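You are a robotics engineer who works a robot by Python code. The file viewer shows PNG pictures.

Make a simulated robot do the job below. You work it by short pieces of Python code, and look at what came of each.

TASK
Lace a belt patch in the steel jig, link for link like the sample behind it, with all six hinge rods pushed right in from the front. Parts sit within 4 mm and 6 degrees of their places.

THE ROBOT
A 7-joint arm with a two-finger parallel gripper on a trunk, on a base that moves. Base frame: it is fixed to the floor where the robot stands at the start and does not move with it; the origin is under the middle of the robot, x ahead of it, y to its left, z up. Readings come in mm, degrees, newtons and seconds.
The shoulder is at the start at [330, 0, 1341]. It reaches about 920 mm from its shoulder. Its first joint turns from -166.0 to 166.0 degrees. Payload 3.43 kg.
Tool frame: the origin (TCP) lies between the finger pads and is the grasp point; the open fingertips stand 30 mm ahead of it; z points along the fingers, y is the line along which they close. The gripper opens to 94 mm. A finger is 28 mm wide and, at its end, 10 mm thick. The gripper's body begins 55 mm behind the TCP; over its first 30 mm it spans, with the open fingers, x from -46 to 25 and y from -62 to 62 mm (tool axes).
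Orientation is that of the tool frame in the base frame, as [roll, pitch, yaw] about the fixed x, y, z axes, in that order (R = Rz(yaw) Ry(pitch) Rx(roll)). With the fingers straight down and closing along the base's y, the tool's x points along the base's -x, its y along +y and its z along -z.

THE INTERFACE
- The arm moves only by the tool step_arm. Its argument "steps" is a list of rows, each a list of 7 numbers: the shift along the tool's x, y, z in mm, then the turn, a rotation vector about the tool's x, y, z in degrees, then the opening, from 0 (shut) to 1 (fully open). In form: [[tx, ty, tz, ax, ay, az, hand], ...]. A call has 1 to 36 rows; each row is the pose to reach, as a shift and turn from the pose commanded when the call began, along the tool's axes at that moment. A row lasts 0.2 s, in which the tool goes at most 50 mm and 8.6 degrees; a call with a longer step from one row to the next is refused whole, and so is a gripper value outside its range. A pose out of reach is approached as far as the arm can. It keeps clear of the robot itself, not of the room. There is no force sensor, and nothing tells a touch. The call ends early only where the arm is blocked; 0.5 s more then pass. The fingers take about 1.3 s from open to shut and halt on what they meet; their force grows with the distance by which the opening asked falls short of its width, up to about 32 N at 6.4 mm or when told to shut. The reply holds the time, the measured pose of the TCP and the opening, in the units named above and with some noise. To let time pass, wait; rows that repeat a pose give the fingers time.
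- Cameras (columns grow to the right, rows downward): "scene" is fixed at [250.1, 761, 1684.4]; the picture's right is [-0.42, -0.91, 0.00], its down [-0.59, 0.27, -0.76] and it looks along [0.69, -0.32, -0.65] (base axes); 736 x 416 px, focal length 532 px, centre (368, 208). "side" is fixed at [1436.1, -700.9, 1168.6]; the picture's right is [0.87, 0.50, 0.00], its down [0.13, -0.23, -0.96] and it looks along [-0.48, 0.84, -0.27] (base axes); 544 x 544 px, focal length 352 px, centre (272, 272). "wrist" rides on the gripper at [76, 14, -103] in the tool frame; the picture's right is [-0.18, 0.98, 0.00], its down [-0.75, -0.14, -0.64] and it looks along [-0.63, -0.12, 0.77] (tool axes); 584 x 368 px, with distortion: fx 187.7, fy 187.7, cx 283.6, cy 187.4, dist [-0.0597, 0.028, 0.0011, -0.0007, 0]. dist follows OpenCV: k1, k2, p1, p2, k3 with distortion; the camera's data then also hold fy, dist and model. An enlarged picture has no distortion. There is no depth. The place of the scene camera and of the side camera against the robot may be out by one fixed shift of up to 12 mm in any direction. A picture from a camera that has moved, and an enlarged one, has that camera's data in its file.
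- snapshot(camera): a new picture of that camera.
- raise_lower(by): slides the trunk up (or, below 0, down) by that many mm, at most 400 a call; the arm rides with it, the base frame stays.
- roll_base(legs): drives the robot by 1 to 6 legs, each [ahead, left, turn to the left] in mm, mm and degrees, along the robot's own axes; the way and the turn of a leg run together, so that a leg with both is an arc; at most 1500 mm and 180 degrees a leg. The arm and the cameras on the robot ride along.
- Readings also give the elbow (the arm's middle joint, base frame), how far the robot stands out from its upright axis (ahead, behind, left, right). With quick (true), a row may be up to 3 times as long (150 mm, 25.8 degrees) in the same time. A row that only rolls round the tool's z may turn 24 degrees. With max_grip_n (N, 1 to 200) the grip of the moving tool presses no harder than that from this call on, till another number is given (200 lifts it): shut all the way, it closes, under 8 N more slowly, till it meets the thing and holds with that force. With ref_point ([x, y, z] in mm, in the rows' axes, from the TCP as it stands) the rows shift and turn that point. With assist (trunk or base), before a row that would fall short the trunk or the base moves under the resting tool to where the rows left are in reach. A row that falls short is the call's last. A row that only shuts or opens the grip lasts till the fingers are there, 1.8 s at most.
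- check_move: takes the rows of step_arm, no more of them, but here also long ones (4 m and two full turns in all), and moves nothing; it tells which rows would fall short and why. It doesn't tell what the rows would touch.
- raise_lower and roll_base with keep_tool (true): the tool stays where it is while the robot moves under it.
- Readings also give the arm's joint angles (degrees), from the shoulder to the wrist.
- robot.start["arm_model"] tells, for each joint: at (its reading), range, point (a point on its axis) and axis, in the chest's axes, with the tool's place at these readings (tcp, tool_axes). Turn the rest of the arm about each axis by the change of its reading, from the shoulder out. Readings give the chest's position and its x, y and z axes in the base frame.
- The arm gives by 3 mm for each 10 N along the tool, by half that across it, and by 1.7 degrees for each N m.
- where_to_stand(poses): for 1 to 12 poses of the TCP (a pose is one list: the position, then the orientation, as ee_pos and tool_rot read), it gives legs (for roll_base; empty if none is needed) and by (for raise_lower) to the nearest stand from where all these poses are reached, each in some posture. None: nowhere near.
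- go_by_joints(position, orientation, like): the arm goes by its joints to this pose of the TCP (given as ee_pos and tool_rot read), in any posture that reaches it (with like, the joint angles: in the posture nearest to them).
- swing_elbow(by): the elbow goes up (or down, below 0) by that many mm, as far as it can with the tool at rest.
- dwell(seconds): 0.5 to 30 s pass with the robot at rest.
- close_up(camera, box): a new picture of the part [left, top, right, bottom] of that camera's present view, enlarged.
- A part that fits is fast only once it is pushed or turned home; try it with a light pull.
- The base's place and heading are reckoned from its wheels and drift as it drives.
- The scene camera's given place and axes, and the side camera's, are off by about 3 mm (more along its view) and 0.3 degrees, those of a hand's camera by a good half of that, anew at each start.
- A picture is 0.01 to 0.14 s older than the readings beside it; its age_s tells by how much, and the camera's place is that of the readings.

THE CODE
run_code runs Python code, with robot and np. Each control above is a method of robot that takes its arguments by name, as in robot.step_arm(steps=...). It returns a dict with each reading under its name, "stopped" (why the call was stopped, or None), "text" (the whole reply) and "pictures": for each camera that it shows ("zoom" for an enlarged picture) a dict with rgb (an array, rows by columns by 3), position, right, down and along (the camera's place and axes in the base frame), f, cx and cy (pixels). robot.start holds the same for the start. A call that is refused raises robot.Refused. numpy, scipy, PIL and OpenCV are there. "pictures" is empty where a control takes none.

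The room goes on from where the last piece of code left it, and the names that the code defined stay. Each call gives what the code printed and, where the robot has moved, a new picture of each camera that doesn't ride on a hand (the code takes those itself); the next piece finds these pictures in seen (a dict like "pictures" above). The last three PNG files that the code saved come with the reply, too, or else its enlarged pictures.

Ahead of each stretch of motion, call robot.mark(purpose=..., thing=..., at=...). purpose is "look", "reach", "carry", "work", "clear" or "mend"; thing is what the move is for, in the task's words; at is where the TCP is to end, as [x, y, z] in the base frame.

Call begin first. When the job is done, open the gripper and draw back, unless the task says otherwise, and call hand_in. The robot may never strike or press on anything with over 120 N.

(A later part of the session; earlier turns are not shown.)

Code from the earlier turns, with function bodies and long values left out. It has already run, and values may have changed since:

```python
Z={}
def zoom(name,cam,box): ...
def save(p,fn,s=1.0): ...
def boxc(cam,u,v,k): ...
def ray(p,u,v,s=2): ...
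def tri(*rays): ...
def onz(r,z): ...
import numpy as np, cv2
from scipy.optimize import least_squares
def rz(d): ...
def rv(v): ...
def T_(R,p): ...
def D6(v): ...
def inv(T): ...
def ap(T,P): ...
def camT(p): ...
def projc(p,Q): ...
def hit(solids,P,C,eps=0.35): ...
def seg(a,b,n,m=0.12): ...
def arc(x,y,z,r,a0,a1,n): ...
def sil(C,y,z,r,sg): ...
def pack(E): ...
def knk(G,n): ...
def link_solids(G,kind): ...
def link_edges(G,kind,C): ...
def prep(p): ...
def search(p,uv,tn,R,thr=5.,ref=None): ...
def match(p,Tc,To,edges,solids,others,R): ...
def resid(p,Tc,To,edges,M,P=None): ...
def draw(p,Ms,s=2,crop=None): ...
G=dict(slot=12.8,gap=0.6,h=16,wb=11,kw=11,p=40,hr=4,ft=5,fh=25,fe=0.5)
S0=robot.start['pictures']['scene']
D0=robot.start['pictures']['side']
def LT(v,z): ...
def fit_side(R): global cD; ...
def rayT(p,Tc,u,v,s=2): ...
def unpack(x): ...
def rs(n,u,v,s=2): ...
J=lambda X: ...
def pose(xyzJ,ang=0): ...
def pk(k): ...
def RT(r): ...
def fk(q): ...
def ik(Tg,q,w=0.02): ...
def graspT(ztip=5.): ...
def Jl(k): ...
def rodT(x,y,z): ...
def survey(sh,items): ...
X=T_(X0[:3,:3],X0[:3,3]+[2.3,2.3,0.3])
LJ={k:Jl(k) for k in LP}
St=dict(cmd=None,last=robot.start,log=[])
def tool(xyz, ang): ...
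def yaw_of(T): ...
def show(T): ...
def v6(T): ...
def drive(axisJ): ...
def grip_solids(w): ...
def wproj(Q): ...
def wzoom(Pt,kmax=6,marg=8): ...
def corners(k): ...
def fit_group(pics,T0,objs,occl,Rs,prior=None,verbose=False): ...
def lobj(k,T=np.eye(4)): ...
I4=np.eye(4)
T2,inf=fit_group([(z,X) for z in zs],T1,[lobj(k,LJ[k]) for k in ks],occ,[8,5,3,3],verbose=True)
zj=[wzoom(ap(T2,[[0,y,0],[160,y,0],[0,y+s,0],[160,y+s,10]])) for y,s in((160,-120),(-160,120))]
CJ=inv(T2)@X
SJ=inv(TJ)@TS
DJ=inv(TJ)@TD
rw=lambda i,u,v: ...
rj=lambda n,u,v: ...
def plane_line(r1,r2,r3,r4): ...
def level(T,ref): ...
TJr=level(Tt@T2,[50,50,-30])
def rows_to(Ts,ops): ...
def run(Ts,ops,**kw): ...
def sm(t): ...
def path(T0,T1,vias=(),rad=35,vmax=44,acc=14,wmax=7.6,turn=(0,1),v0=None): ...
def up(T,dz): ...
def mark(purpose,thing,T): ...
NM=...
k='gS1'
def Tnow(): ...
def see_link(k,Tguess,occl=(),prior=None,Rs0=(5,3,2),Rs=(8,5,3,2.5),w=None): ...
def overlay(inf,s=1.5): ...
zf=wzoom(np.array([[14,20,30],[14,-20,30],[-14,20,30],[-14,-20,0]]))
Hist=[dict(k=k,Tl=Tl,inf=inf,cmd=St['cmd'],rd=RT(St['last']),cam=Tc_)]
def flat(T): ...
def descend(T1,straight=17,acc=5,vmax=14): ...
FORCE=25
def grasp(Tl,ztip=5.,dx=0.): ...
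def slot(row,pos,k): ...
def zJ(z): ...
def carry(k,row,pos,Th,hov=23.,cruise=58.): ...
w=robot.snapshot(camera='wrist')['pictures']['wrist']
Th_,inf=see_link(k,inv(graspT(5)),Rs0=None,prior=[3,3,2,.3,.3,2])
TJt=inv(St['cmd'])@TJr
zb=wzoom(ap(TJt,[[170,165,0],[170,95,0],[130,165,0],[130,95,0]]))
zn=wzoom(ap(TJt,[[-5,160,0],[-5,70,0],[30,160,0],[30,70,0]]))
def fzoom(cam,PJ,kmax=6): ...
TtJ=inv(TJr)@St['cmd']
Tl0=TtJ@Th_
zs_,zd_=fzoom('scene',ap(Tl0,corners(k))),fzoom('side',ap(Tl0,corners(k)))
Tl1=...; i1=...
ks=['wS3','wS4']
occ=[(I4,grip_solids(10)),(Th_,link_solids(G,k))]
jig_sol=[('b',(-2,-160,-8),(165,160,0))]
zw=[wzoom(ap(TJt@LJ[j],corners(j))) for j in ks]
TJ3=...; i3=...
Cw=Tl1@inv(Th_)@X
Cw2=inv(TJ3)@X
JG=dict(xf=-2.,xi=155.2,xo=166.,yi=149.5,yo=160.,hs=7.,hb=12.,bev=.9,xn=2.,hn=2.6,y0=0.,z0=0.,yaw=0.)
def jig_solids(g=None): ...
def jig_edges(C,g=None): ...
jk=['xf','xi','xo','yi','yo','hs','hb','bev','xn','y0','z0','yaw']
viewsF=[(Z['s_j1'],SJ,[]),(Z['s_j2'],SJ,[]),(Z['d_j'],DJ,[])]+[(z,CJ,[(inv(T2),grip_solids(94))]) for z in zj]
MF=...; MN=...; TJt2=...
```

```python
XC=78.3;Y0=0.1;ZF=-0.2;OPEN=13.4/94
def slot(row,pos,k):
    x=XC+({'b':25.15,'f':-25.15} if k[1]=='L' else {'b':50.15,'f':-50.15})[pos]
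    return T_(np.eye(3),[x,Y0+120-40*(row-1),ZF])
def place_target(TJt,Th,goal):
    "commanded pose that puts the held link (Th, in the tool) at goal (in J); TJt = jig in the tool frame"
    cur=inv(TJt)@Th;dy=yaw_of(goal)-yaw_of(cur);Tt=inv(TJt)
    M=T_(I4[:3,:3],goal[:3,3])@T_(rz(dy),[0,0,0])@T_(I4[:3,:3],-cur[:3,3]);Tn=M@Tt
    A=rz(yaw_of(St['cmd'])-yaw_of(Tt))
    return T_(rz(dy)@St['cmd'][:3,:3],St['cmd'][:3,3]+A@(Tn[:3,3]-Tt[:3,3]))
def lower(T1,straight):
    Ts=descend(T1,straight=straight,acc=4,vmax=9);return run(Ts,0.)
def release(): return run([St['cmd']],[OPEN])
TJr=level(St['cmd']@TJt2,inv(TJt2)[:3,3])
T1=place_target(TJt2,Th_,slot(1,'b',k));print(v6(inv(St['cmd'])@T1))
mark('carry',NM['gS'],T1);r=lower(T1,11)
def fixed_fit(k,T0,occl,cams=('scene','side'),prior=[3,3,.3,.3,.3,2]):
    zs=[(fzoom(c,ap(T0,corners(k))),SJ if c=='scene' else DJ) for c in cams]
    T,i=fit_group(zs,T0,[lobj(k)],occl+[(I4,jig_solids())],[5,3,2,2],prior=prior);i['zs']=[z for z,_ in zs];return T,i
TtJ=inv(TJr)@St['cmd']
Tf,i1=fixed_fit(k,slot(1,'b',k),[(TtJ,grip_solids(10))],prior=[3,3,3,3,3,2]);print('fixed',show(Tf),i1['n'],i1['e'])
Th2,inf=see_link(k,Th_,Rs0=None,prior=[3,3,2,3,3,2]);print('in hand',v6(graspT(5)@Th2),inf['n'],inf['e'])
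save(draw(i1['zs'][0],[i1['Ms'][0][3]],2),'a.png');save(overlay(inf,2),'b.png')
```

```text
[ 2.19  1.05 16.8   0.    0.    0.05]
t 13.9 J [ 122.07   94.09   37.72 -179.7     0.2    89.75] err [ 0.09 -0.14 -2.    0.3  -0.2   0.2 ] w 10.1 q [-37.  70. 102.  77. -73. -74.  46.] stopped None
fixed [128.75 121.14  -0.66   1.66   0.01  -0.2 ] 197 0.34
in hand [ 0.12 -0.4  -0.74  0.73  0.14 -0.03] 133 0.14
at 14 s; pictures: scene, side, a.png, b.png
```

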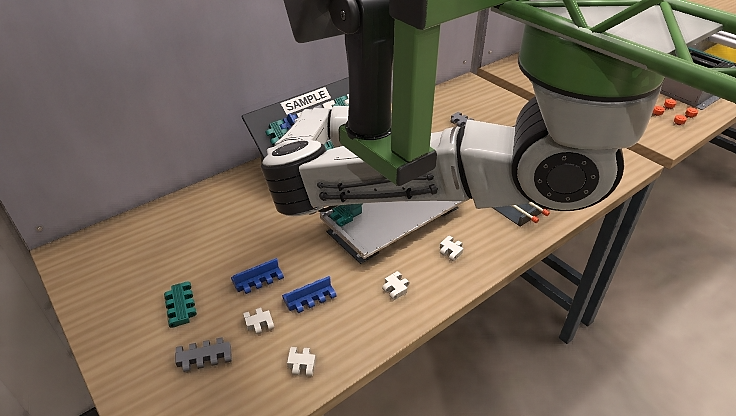

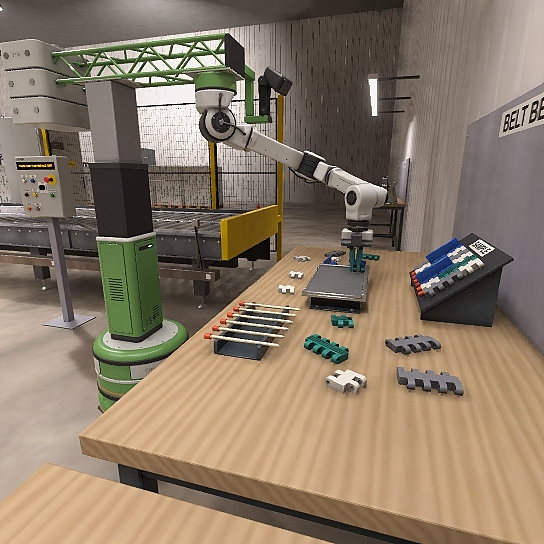

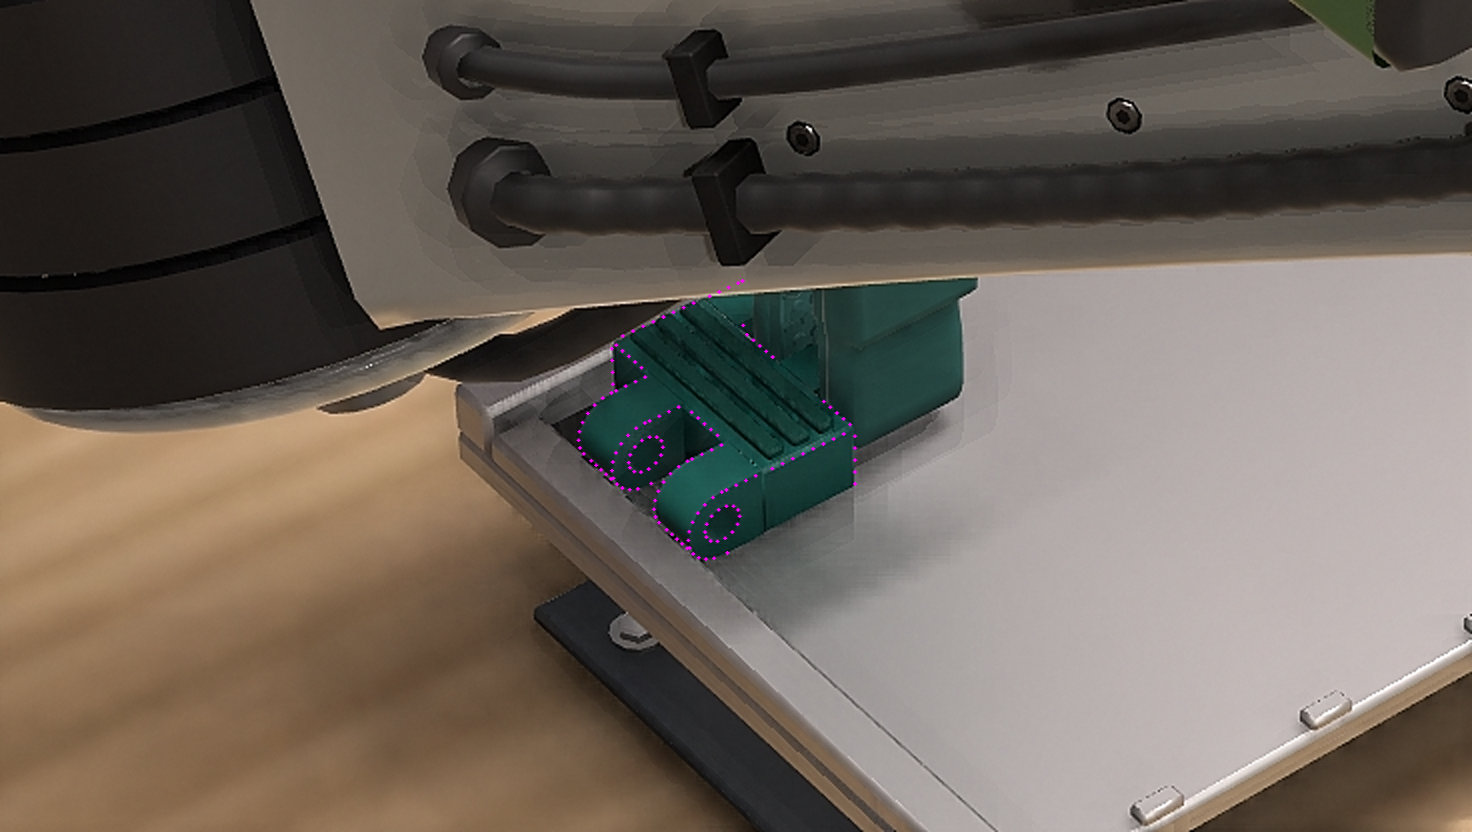

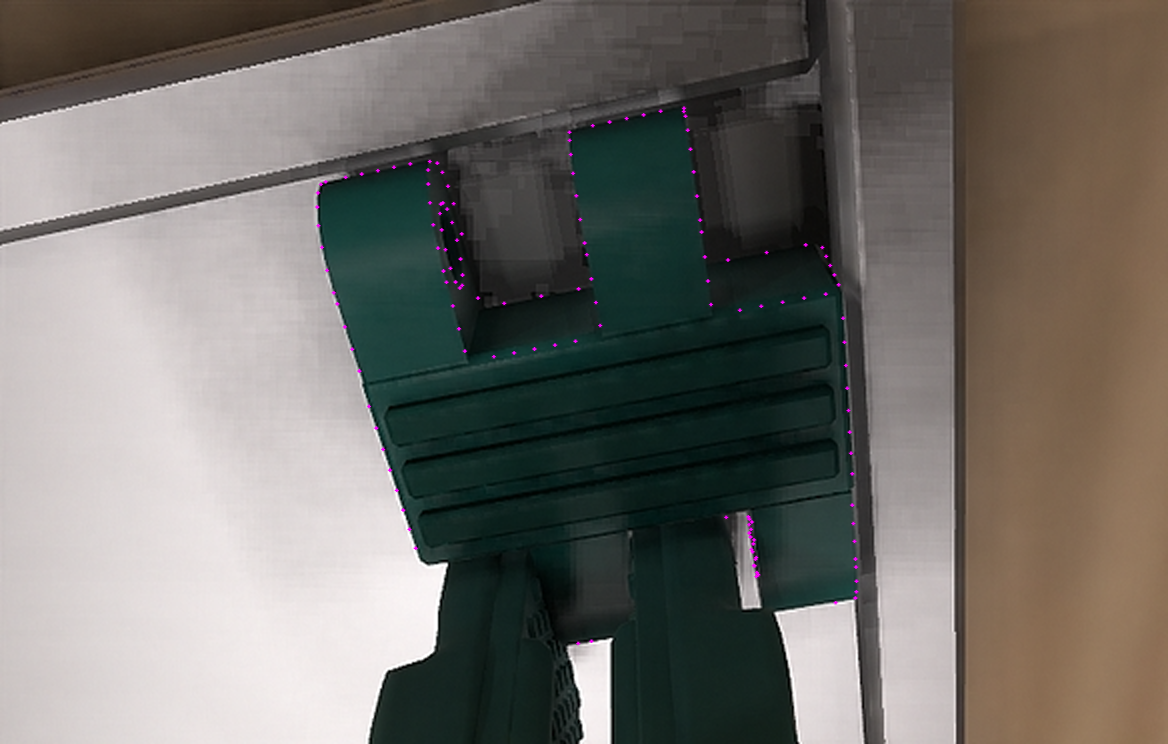

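```python
PL={}   # placed links: name -> pose in J
def see_jig(held=None,Th=None,T0=None,Rs=(10,6,4,3),focus=None,prior=[3,3,2,.25,.25,.5],links=None):
    T0=inv(St['cmd'])@TJr if T0 is None else T0
    occ=[(I4,grip_solids(St['last']['grip_width']))]+([(Th,link_solids(G,held))] if held else [])
    y=inv(T0)[1,3]
    regs=focus or [[[x0,y+10,8],[x0,y+100,8],[x1,y+10,8],[x1,y+100,8]] for x0,x1 in((-5,50),(50,110),(110,168))]
    zs=[wzoom(ap(T0,g),marg=2) for g in regs]
    objs=[(I4,jig_edges,jig_solids())]+[lobj(j,PL[j]) for j in (PL if links is None else links) if abs(PL[j][1,3]-y)<135]
    T,inf=fit_group([(z,X) for z in zs],T0,objs,occ,Rs,prior=prior);inf['zs']=zs;return T,inf
TJt,ij=see_jig(k,Th2);print('held in J',show(inv(TJt)@Th2),ij['n'],ij['nv'],ij['e'],'shift',v6(inv(TJr)@St['cmd']@TJt))
save(overlay(ij,1),'a.png')
```

```text
held in J [128.59 120.92  -0.33   0.69   0.22  -0.09] 263 263 0.07 shift [ 0.04 -0.66  0.03  0.05 -0.08  0.01]
at 14 s; pictures: a.png
```

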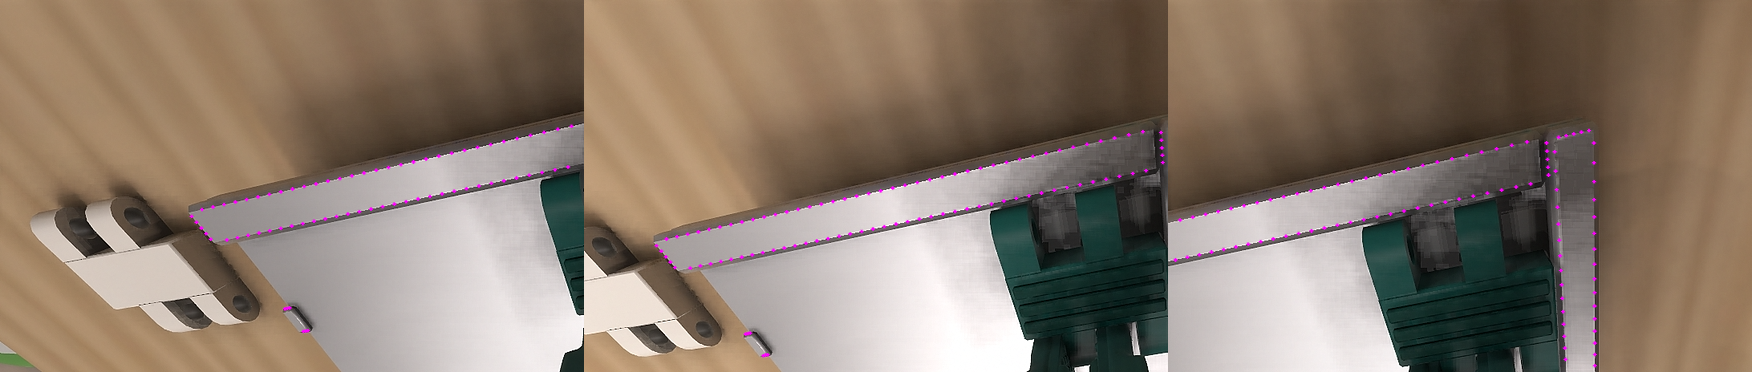

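```python
T1=T_(St['cmd'][:3,:3],St['cmd'][:3,3]+TJr[:3,:3]@[0,-0.7,0])
mark('clear',NM['gS'],T1);r=run([T1,T1],[0.,OPEN])
def record(k,Th,show_=True):
    Tl,inf=see_link(k,Th,Rs0=None,prior=[3,3,2,.3,.3,2])
    TJt,ij=see_jig(k,Tl);T=inv(TJt)@Tl;PL[k]=T_(rz(yaw_of(T)),[T[0,3],T[1,3],ZF])
    print('placed',k,show(T),inf['e'],ij['e'],'shift',v6(inv(TJr)@St['cmd']@TJt));return inf,ij
inf,ij=record(k,Th2);save(overlay(inf,2),'a.png')
```

```text
t 14.8 J [ 120.59   93.53   35.82 -179.8     0.2    89.75] err [ 0.23 -1.62 -0.1   0.2  -0.2   0.2 ] w 13.6 q [-37.  70. 102.  77. -73. -74.  45.] stopped None
placed gS1 [128.93 120.17  -0.46   0.57   0.1    0.63] 0.14 0.07 shift [ 0.48 -0.44  0.48  0.1  -0.03 -0.03]
at 15 s; pictures: scene, side, a.png
```

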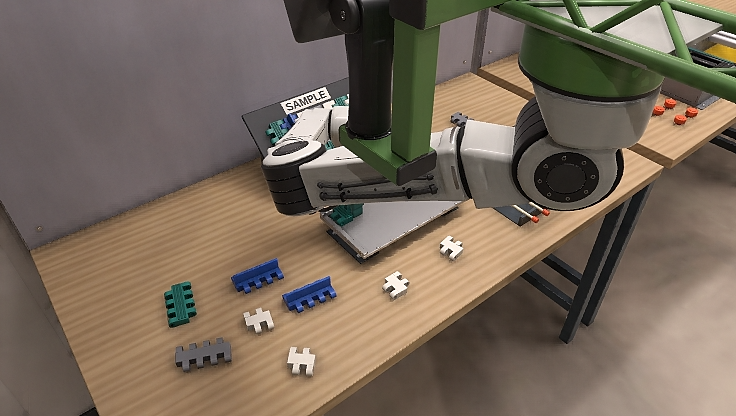

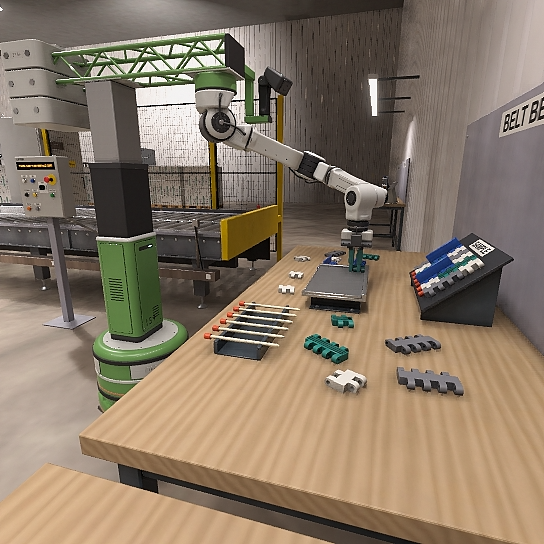

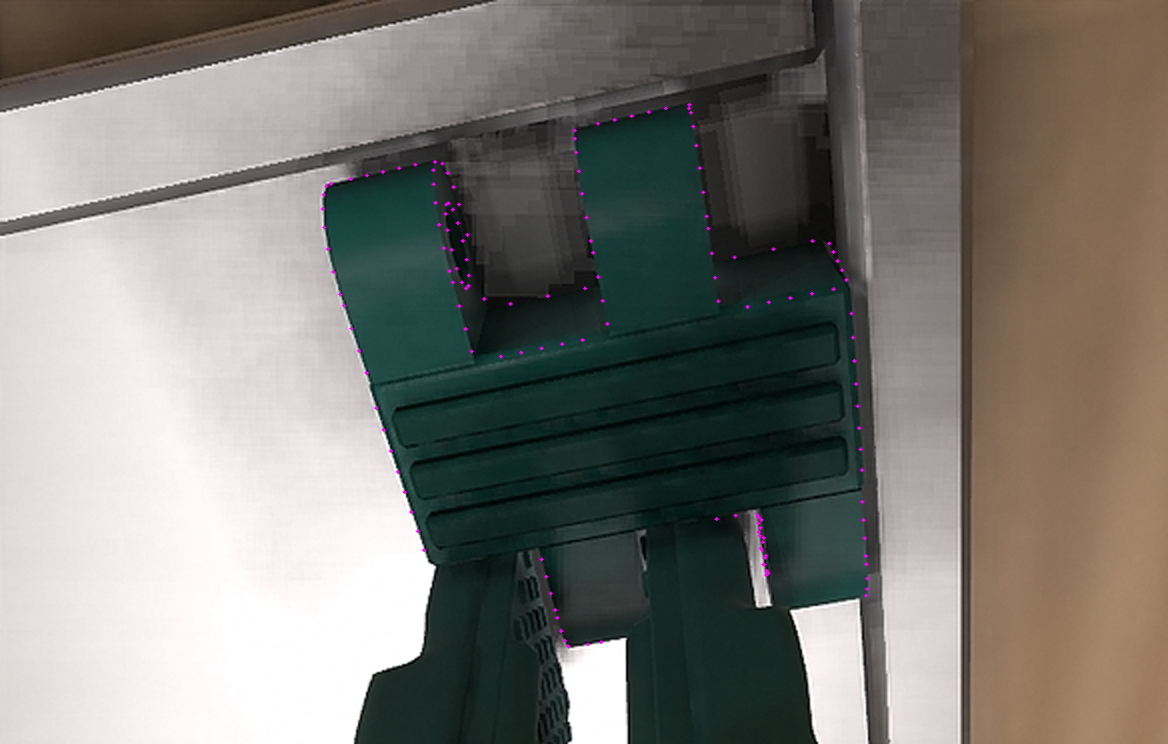

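```python
def reach(k,ztip=5.,hov=22.,cruise=None,flip=False,lift=18):
    if flip: LJ[k]=LJ[k]@T_(rz(180),[0,0,0])
    Tg=flat(TJr@LJ[k]@graspT(ztip));T1=up(Tg,hov);T0=St['cmd']
    if cruise is None: cruise=92 if any(j[0]=='b' for j in PL) else 68
    zc=zJ(cruise)
    Ts=path(T0,T1,vias=[[*T0[:2,3],zc],[*T1[:2,3],zc]],rad=[(zc-T0[2,3]-lift,60),(70,zc-T1[2,3]-14)],turn=(lift+4,16),acc=12)
    c=robot.check_move(steps=rows_to(Ts,[OPEN]*len(Ts)))
    if not c['text'].startswith('every'): print(c['text']);raise RuntimeError('reach')
    mark('reach',NM[k[:2]],Tg);run(Ts,OPEN)
    Tl,inf=see_link(k,inv(St['cmd'])@TJr@LJ[k],prior=[5,5,3,.3,.3,2],Rs0=(6,4,3,2));print('grasp from here',v6(Tl@graspT(ztip)),inf['n'],inf['nv'],inf['e'])
    Hist.append(dict(k=k,Tl=Tl,cmd=St['cmd']))
    return Tl,inf
k='yL1';Tl,inf=reach(k);save(overlay(inf,1.5),'a.png')
Tf,i1=fixed_fit('gS1',PL['gS1'],[]);print('gS1 fixed',show(Tf),i1['n'],i1['e'])
```

```text
t 18.4 J [ 34.38 513.4   11.52 180.     0.1  156.65] err [ 0.36 -0.2   0.47  0.   -0.1   0.05] w 13.6 q [-79.  69. 102.  64. -76. -70.  33.] stopped None
grasp from here [ 1.17  1.25 21.9   0.23 -0.01 -0.07] 633 666 0.15
gS1 fixed [128.91 120.29  -0.22   0.09   0.03   0.59] 387 0.24
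at 18 s; pictures: scene, side, a.png
```

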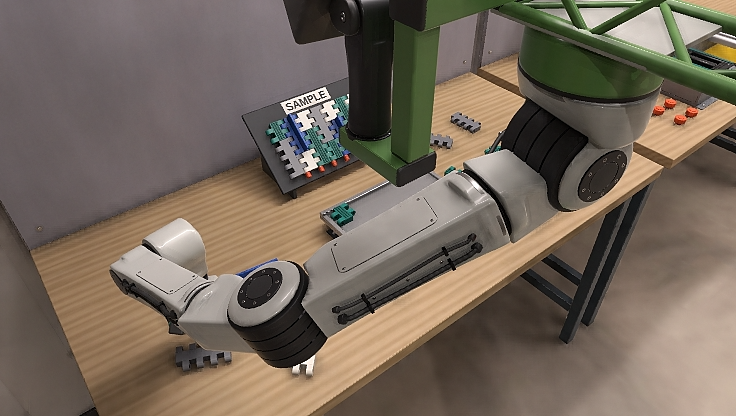

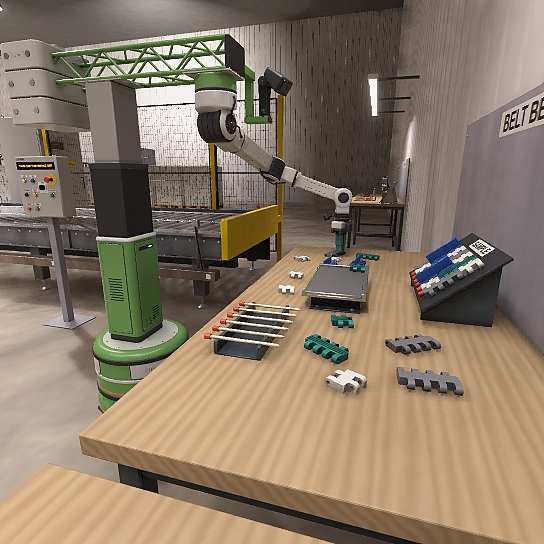

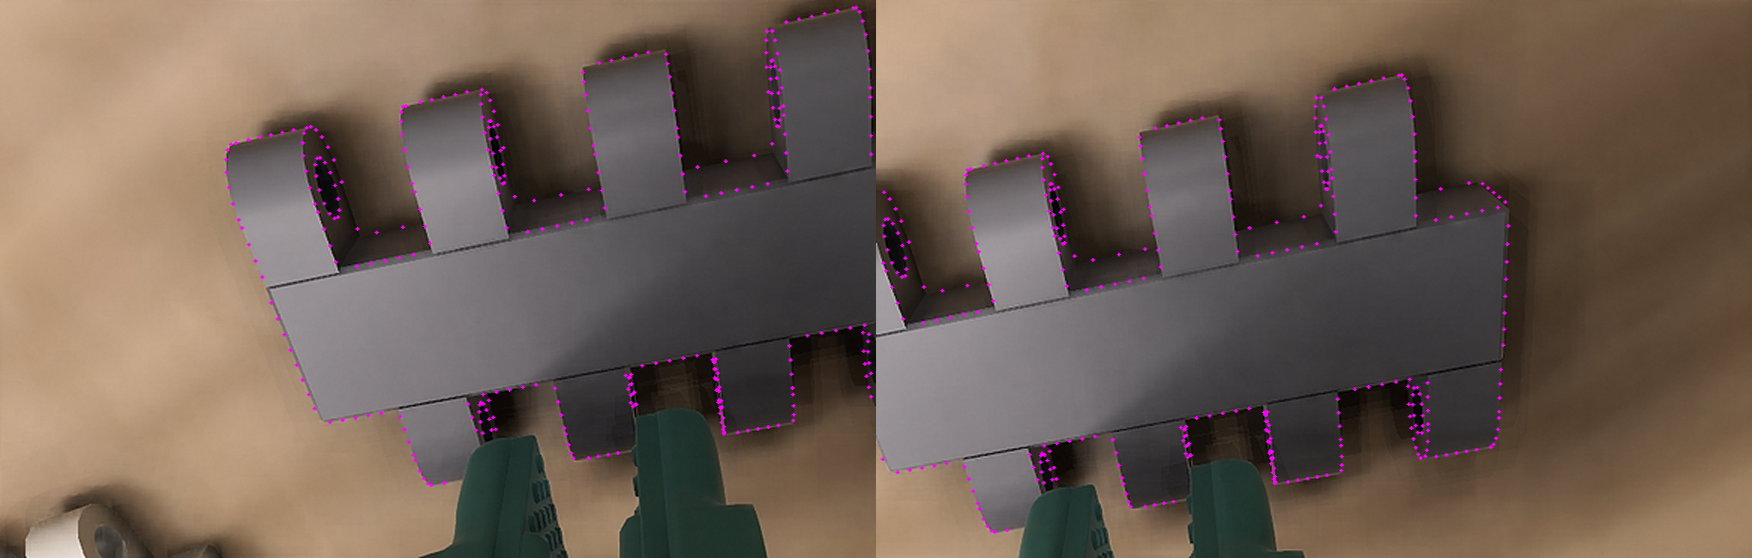

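```python
T1=flat(St['cmd']@Tl@graspT(5));Ts=descend(T1,straight=13,acc=4,vmax=9);r=run(Ts,OPEN)
Tl2,inf=see_link(k,inv(graspT(5)),prior=[5,5,3,.5,.5,2],Rs0=(3,2));print('link vs nominal',v6(graspT(5)@Tl2),inf['n'],inf['e'])
Tf,i1=fixed_fit(k,LJ[k],[(inv(TJr)@St['cmd'],grip_solids(13.4))],cams=('scene',));print('moved on table',v6(inv(LJ[k])@Tf),i1['n'],i1['e'])
save(overlay(inf,1.5),'a.png');save(i1['zs'][0],'b.png',2)
```

```text
t 19.8 J [ 34.77 514.13  -8.88 179.9    0.1  156.65] err [-0.87 -0.63 -1.03 -0.1  -0.1   0.12] w 13.6 q [-77.  67. 103.  60. -76. -68.  35.] stopped None
link vs nominal [-0.01 -0.36 -0.21 -0.16  0.28  0.07] 521 0.22
moved on table [ 0.28 -1.28 -1.96  0.02  0.24  0.01] 265 0.16
at 20 s; pictures: scene, side, a.png, b.png
```

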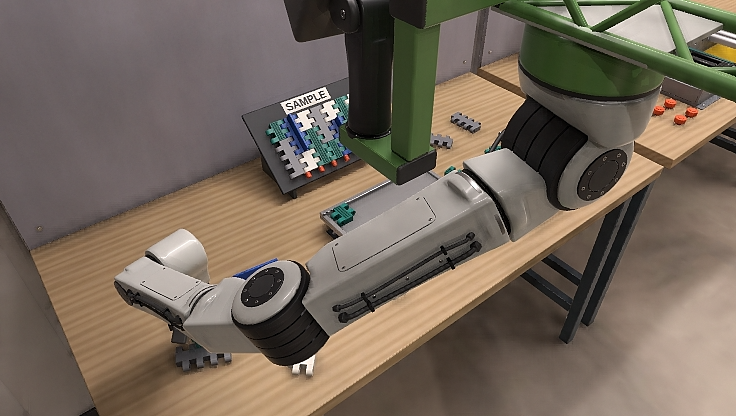

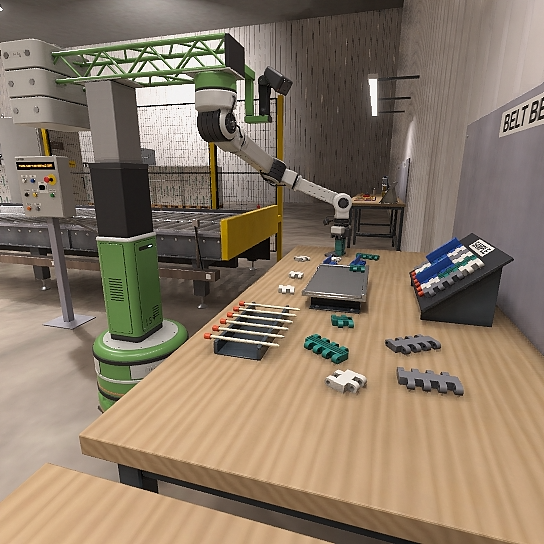

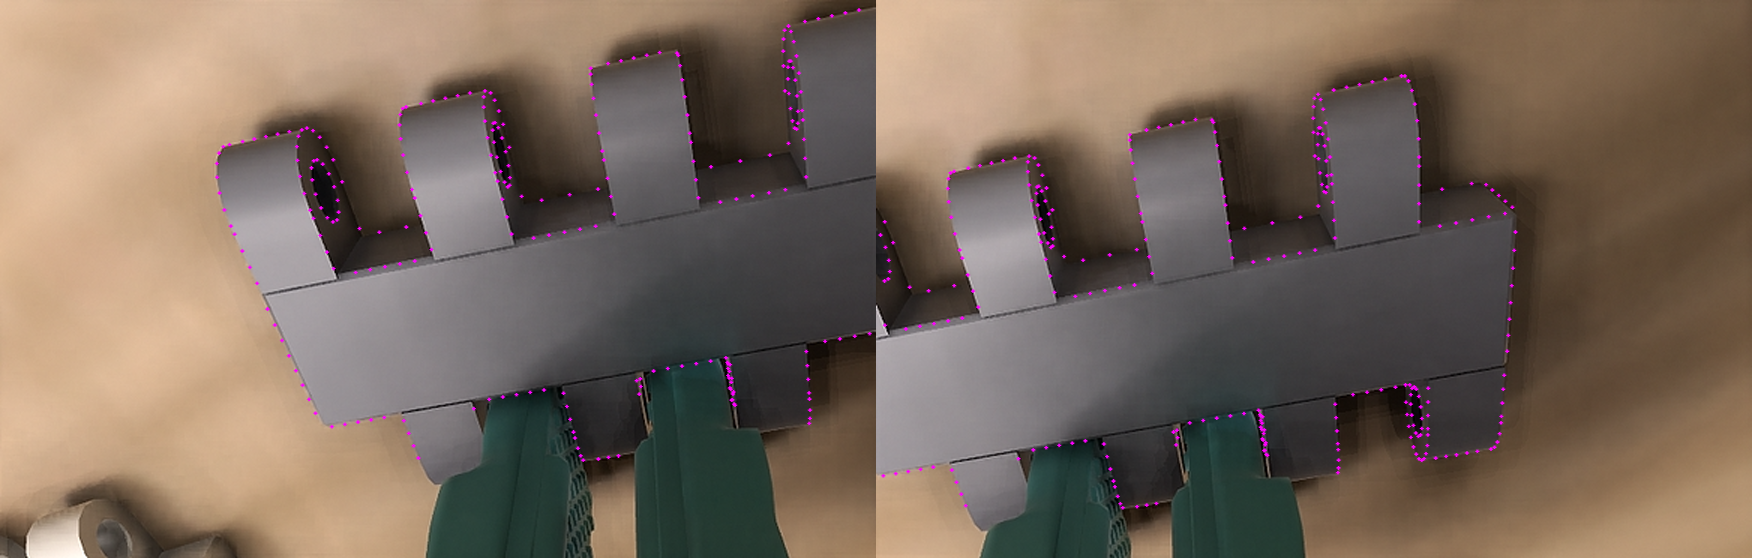

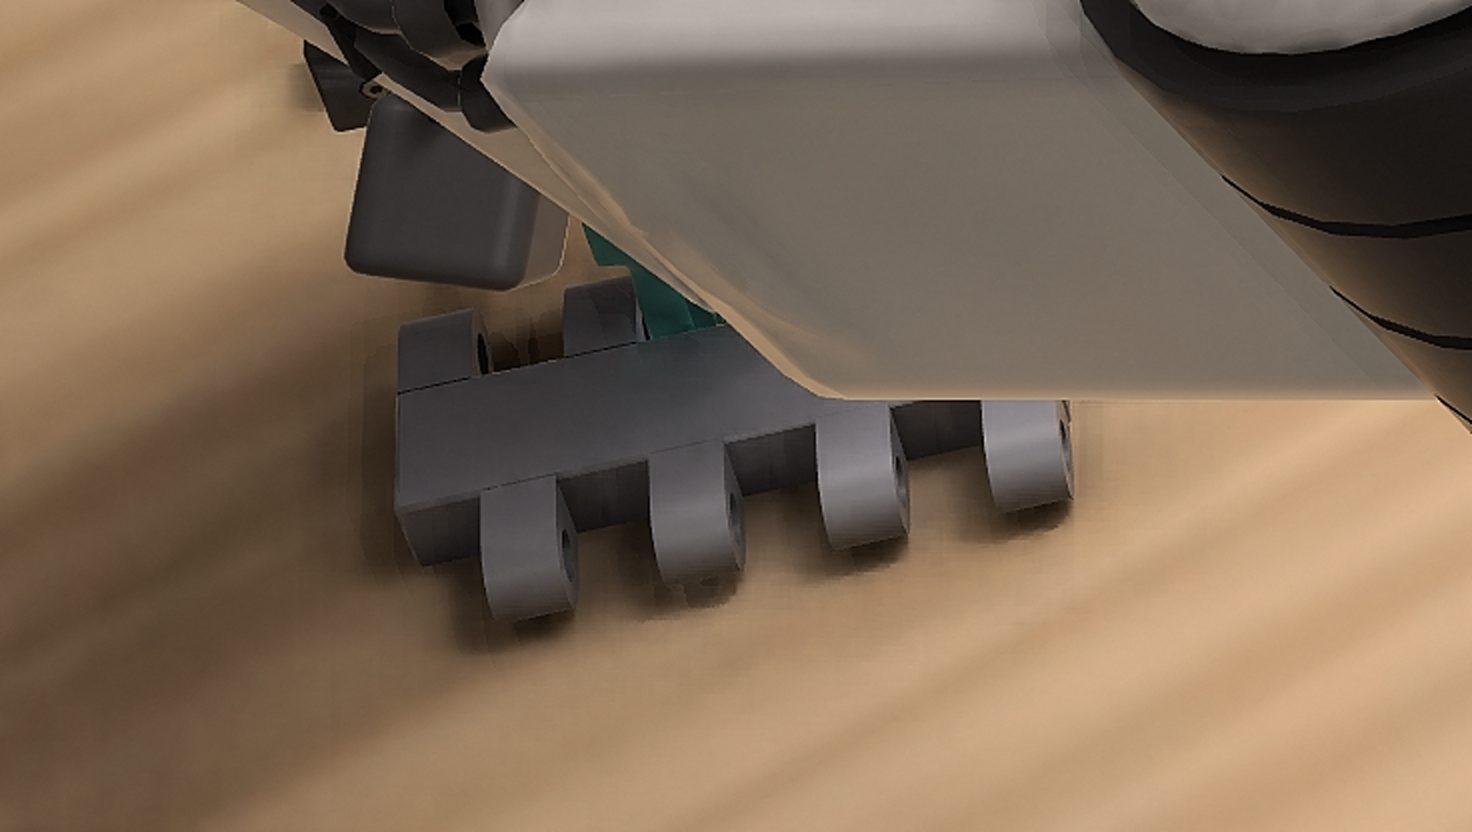

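```python
def carry(k,row,pos,Th,hov=22.,cruise=None):
    if cruise is None: cruise=58 if any(j[0]=='b' for j in PL) else 44
    Tp=flat(TJr@slot(row,pos,k)@inv(Th));T1=up(Tp,hov);T0=St['cmd'];zc=Tp[2,3]+cruise
    Ts=path(T0,T1,vias=[[*T0[:2,3],zc],[*T1[:2,3],zc]],rad=[(45,60),(35,min(cruise-hov-10,14))],turn=(35,25),acc=12)
    c=robot.check_move(steps=rows_to(Ts,[0]*len(Ts)))
    if not c['text'].startswith('every'): print(c['text']);raise RuntimeError('reach')
    mark('carry',NM[k[:2]],Tp);return run(Ts,0.)
def aim(k,row,pos,ztip=5.):
    global TJr
    Th,inf=see_link(k,inv(graspT(ztip)),Rs0=(3,2),prior=[3,3,2,1,1,2]);print('in hand',v6(graspT(ztip)@Th),inf['n'],inf['e'])
    TJt,ij=see_jig(k,Th);print('held in J',show(inv(TJt)@Th),ij['n'],ij['nv'],ij['e'],'shift',v6(inv(TJr)@St['cmd']@TJt))
    T1=place_target(TJt,Th,slot(row,pos,k));print('move',v6(inv(St['cmd'])@T1))
    return Th,TJt,T1,inf,ij
r=run([St['cmd']],[0.],max_grip_n=FORCE)
r=carry(k,1,'f',inv(graspT(5)))
Th,TJt,T1,inf,ij=aim(k,1,'f')
save(overlay(inf,1.5),'a.png');save(overlay(ij,1),'b.png')
```

```text
t 21.0 J [ 34.09 515.95  -8.28 179.9    0.1  156.65] err [ 0.47  0.77 -1.63 -0.1  -0.1   0.12] w 10.6 q [-77.  67. 103.  60. -76. -68.  35.] stopped None
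t 24.8 J [  45.19   94.03   57.02 -179.8    -0.1    90.05] err [ 0.63 -1.71 -0.22  0.2   0.1  -0.05] w 10.6 q [-44.  71. 105.  96. -69. -78.  33.] stopped None
in hand [ 0.08 -0.13 -0.74 -0.02  0.19  0.17] 480 0.23
held in J [ 52.96 120.17  20.73   0.01   0.09   0.37] 568 593 0.12 shift [-0.17 -0.03  0.49 -0.03  0.11 -0.19]
move [-0.02  0.02 20.93  0.    0.    0.37]
at 25 s; pictures: scene, side, a.png, b.png
```

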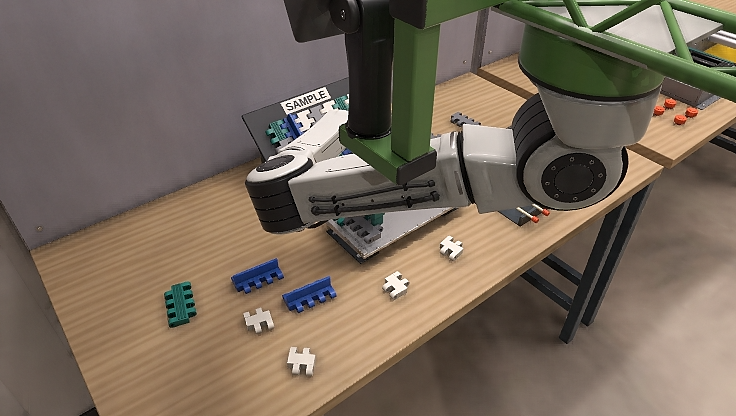

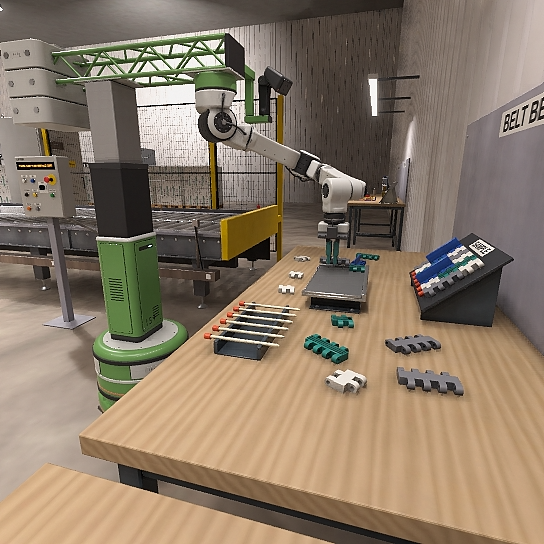

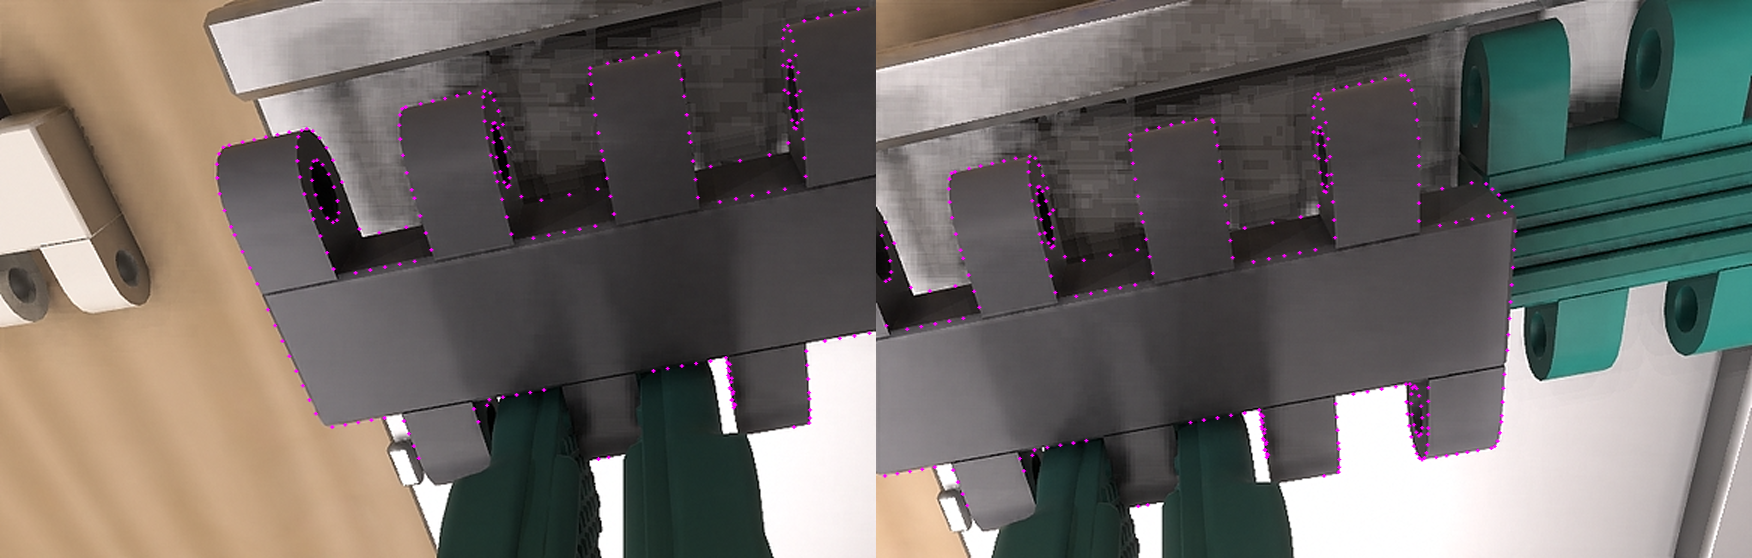

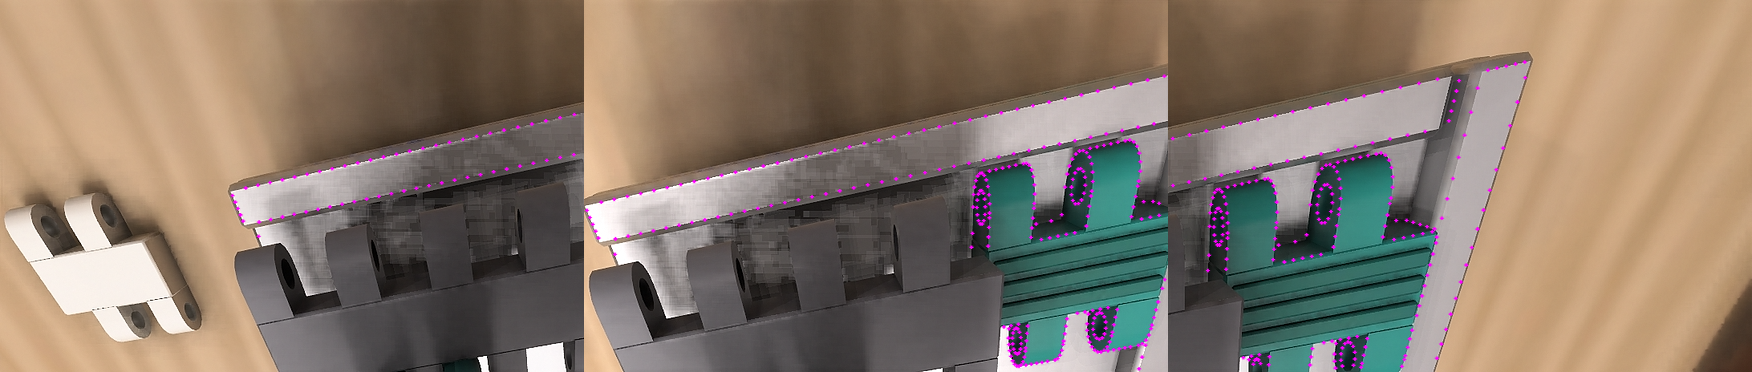

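```python
OPEN=13.9/94
def setdown(k,T1,Th,dz=0.25,look=False):
    T1=up(T1,dz);Ts=descend(T1,straight=17,acc=4,vmax=9);mark('carry',NM[k[:2]],T1);run(Ts,0.)
    Th2,inf=see_link(k,Th,Rs0=(3,2),prior=[3,3,2,1,1,2]);TJt,ij=see_jig(k,Th2);cur=inv(TJt)@Th2
    print('slip in hand',v6(inv(Th)@Th2),'down at',show(cur),inf['e'],ij['e'],'shift',v6(inv(TJr)@St['cmd']@TJt))
    return Th2,cur,inf,ij
def letgo(k,Th):
    mark('clear',NM[k[:2]],St['cmd']);release();return record(k,Th)
Th2,cur,inf,ij=setdown(k,T1,Th)
if abs(cur[2,3]-ZF)<1.2 and np.linalg.norm((cur[:2,3]-slot(1,'f',k)[:2,3]))<.9:
    inf,ij=letgo(k,Th2)
save(overlay(inf,1.5),'a.png')
```

```text
t 26.1 J [  45.29   92.76   36.82 -179.8     0.     89.65] err [-0.62 -1.63 -0.7   0.2  -0.   -0.01] w 10.6 q [-44.  69. 106.  94. -67. -76.  35.] stopped None
slip in hand [-0.02 -0.02 -0.02 -0.    0.01 -0.02] down at [ 53.6  119.87  -0.08   0.03   0.12  -0.15] 0.25 0.12 shift [-0.33  0.08  0.64 -0.06  0.09 -0.07]
t 26.8 J [  46.98   93.37   37.62 -179.8     0.     89.65] err [-0.    0.06 -1.5   0.2  -0.   -0.01] w 13.5 q [-44.  69. 106.  94. -68. -76.  35.] stopped None
placed yL1 [ 53.81 119.81  -0.39  -0.18  -0.12  -0.15] 0.21 0.12 shift [-0.5   0.08 -0.04 -0.02  0.09 -0.07]
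at 27 s; pictures: scene, side, a.png
```

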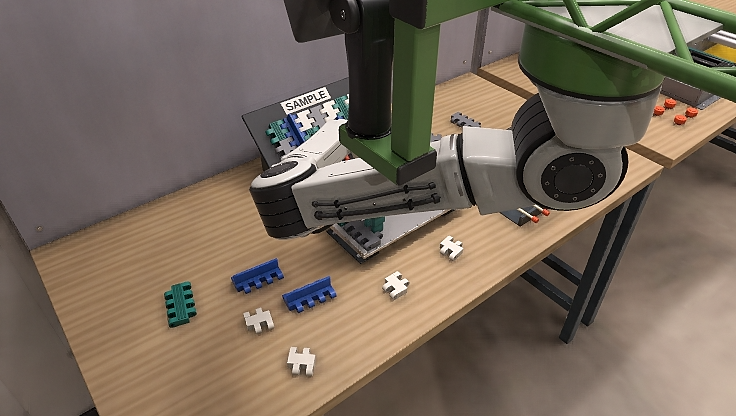

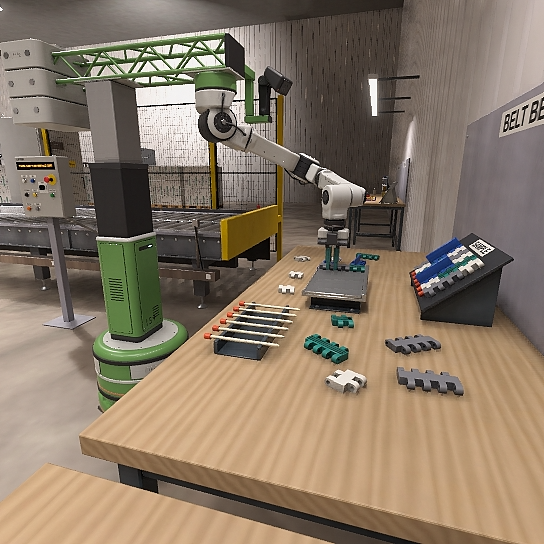

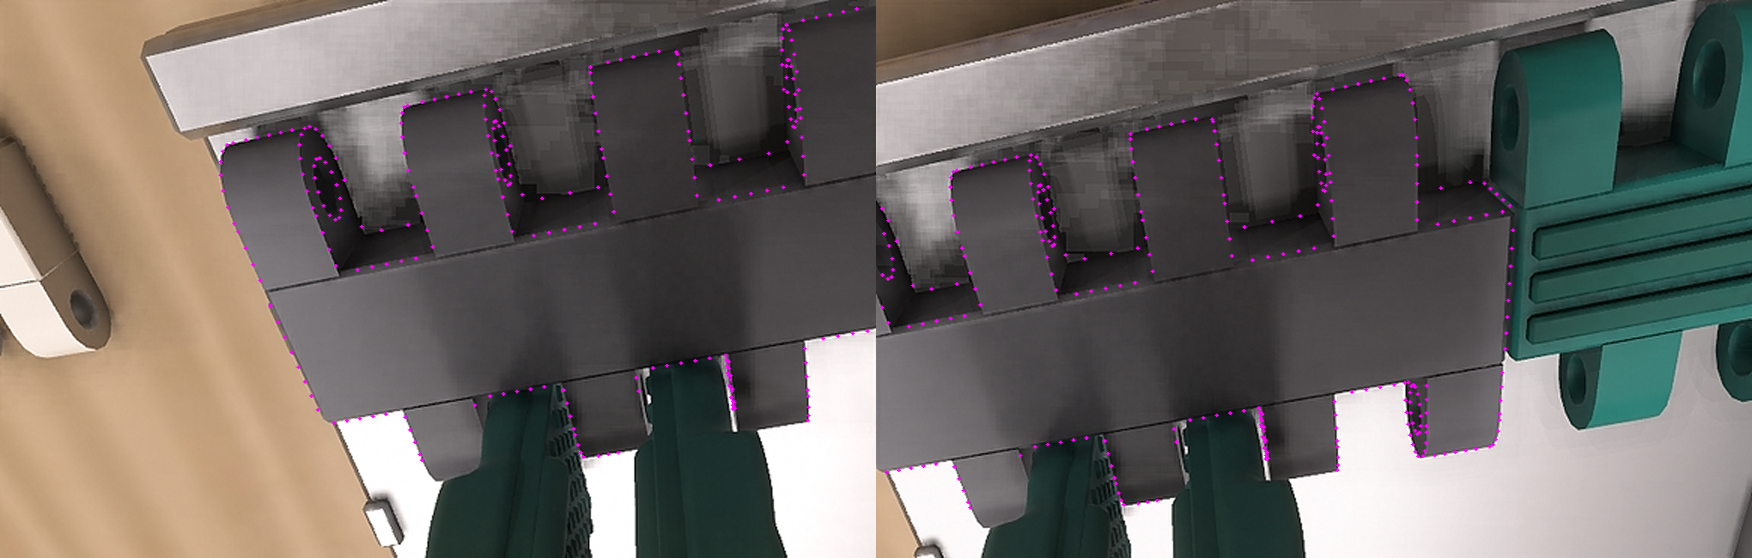

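```python
zf2=wzoom(np.array([[14,20,30],[14,-20,30],[-14,20,30],[-14,-20,0]]))
def outer(z):
    out=[]
    for (u,v,sg) in((232,430,-1),(222,480,-1),(900,350,1),(908,400,1),(643,420,-1),(645,470,-1)):
        m,_,ok,_=search(z,np.array([[u/2,v/2]]),np.array([[0,1.]]),10);o,d=rayT(z,X,m[0,0],m[0,1],1);out.append((o+d*(12-o[0])/d[0])[1])
    return np.array(out)
print(outer(zf),outer(zf2),outer(zf2)-outer(zf))
save(np.vstack([zf['rgb'][:330,80:520],zf2['rgb'][:330,80:520]]),'a.png',2.5)
```

```text
[-23.43 -23.15  22.71  22.38   5.5    5.46] [-22.69 -22.42  22.07  21.87   4.76   4.81] [ 0.74  0.73 -0.64 -0.51 -0.74 -0.64]
at 27 s; pictures: a.png
```

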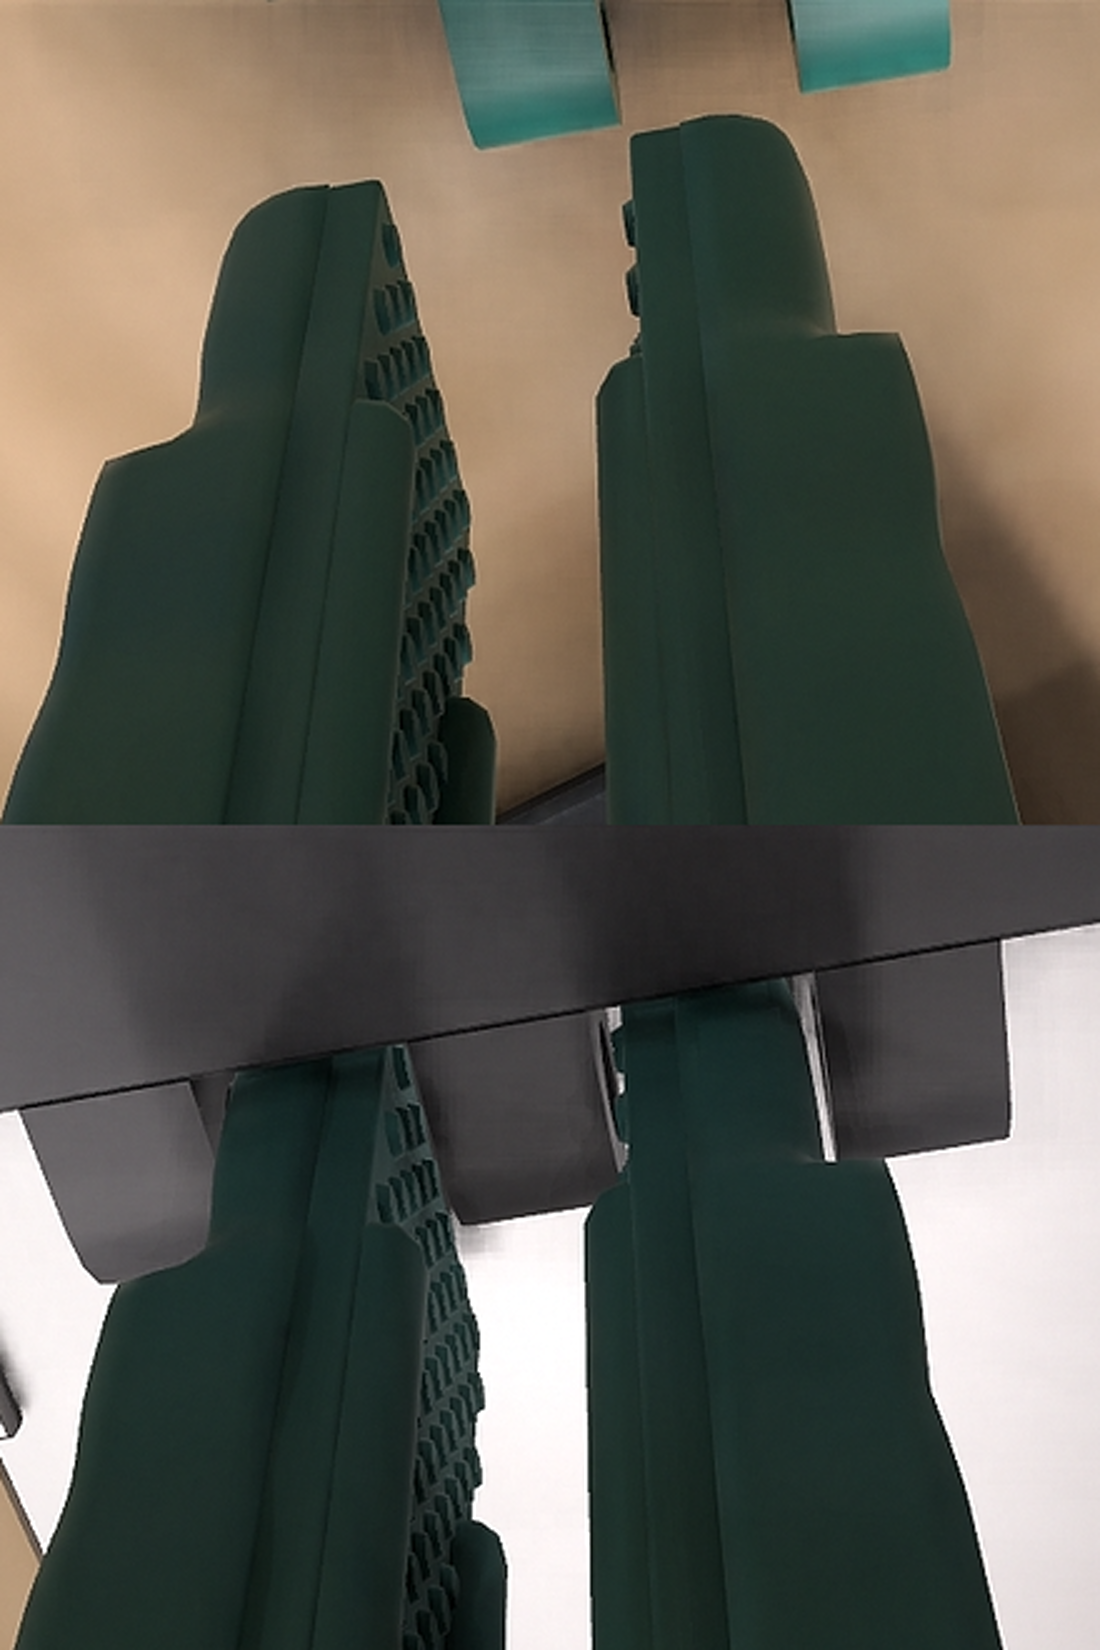

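```python
TJr=TJr@T_(I4[:3,:3],[-0.3,0,0.3])
k='bL1';Tl,inf=reach(k);save(overlay(inf,1.5),'a.png')
for j in PL:
    Tf,i1=fixed_fit(j,PL[j],[(PL[i],link_solids(G,i)) for i in PL if i!=j]);print(j,show(Tf),i1['n'],i1['e'])
save(i1['zs'][0],'b.png',1.5)
```

```text
t 30.6 J [ 144.    347.45   12.12 -180.     -0.1   172.85] err [ 0.77  0.79 -0.13  0.    0.1  -0.11] w 13.5 q [-57.  66.  96.  61. -71. -74.  -1.] stopped None
grasp from here [-0.42  0.34 21.92  0.13 -0.48  0.2 ] 628 634 0.19
gS1 [129.15 119.65   0.28   0.    -0.78   0.42] 211 0.24
yL1 [ 54.06 119.42  -0.41   0.79  -0.3   -0.12] 367 0.28
at 31 s; pictures: scene, side, a.png, b.png
```

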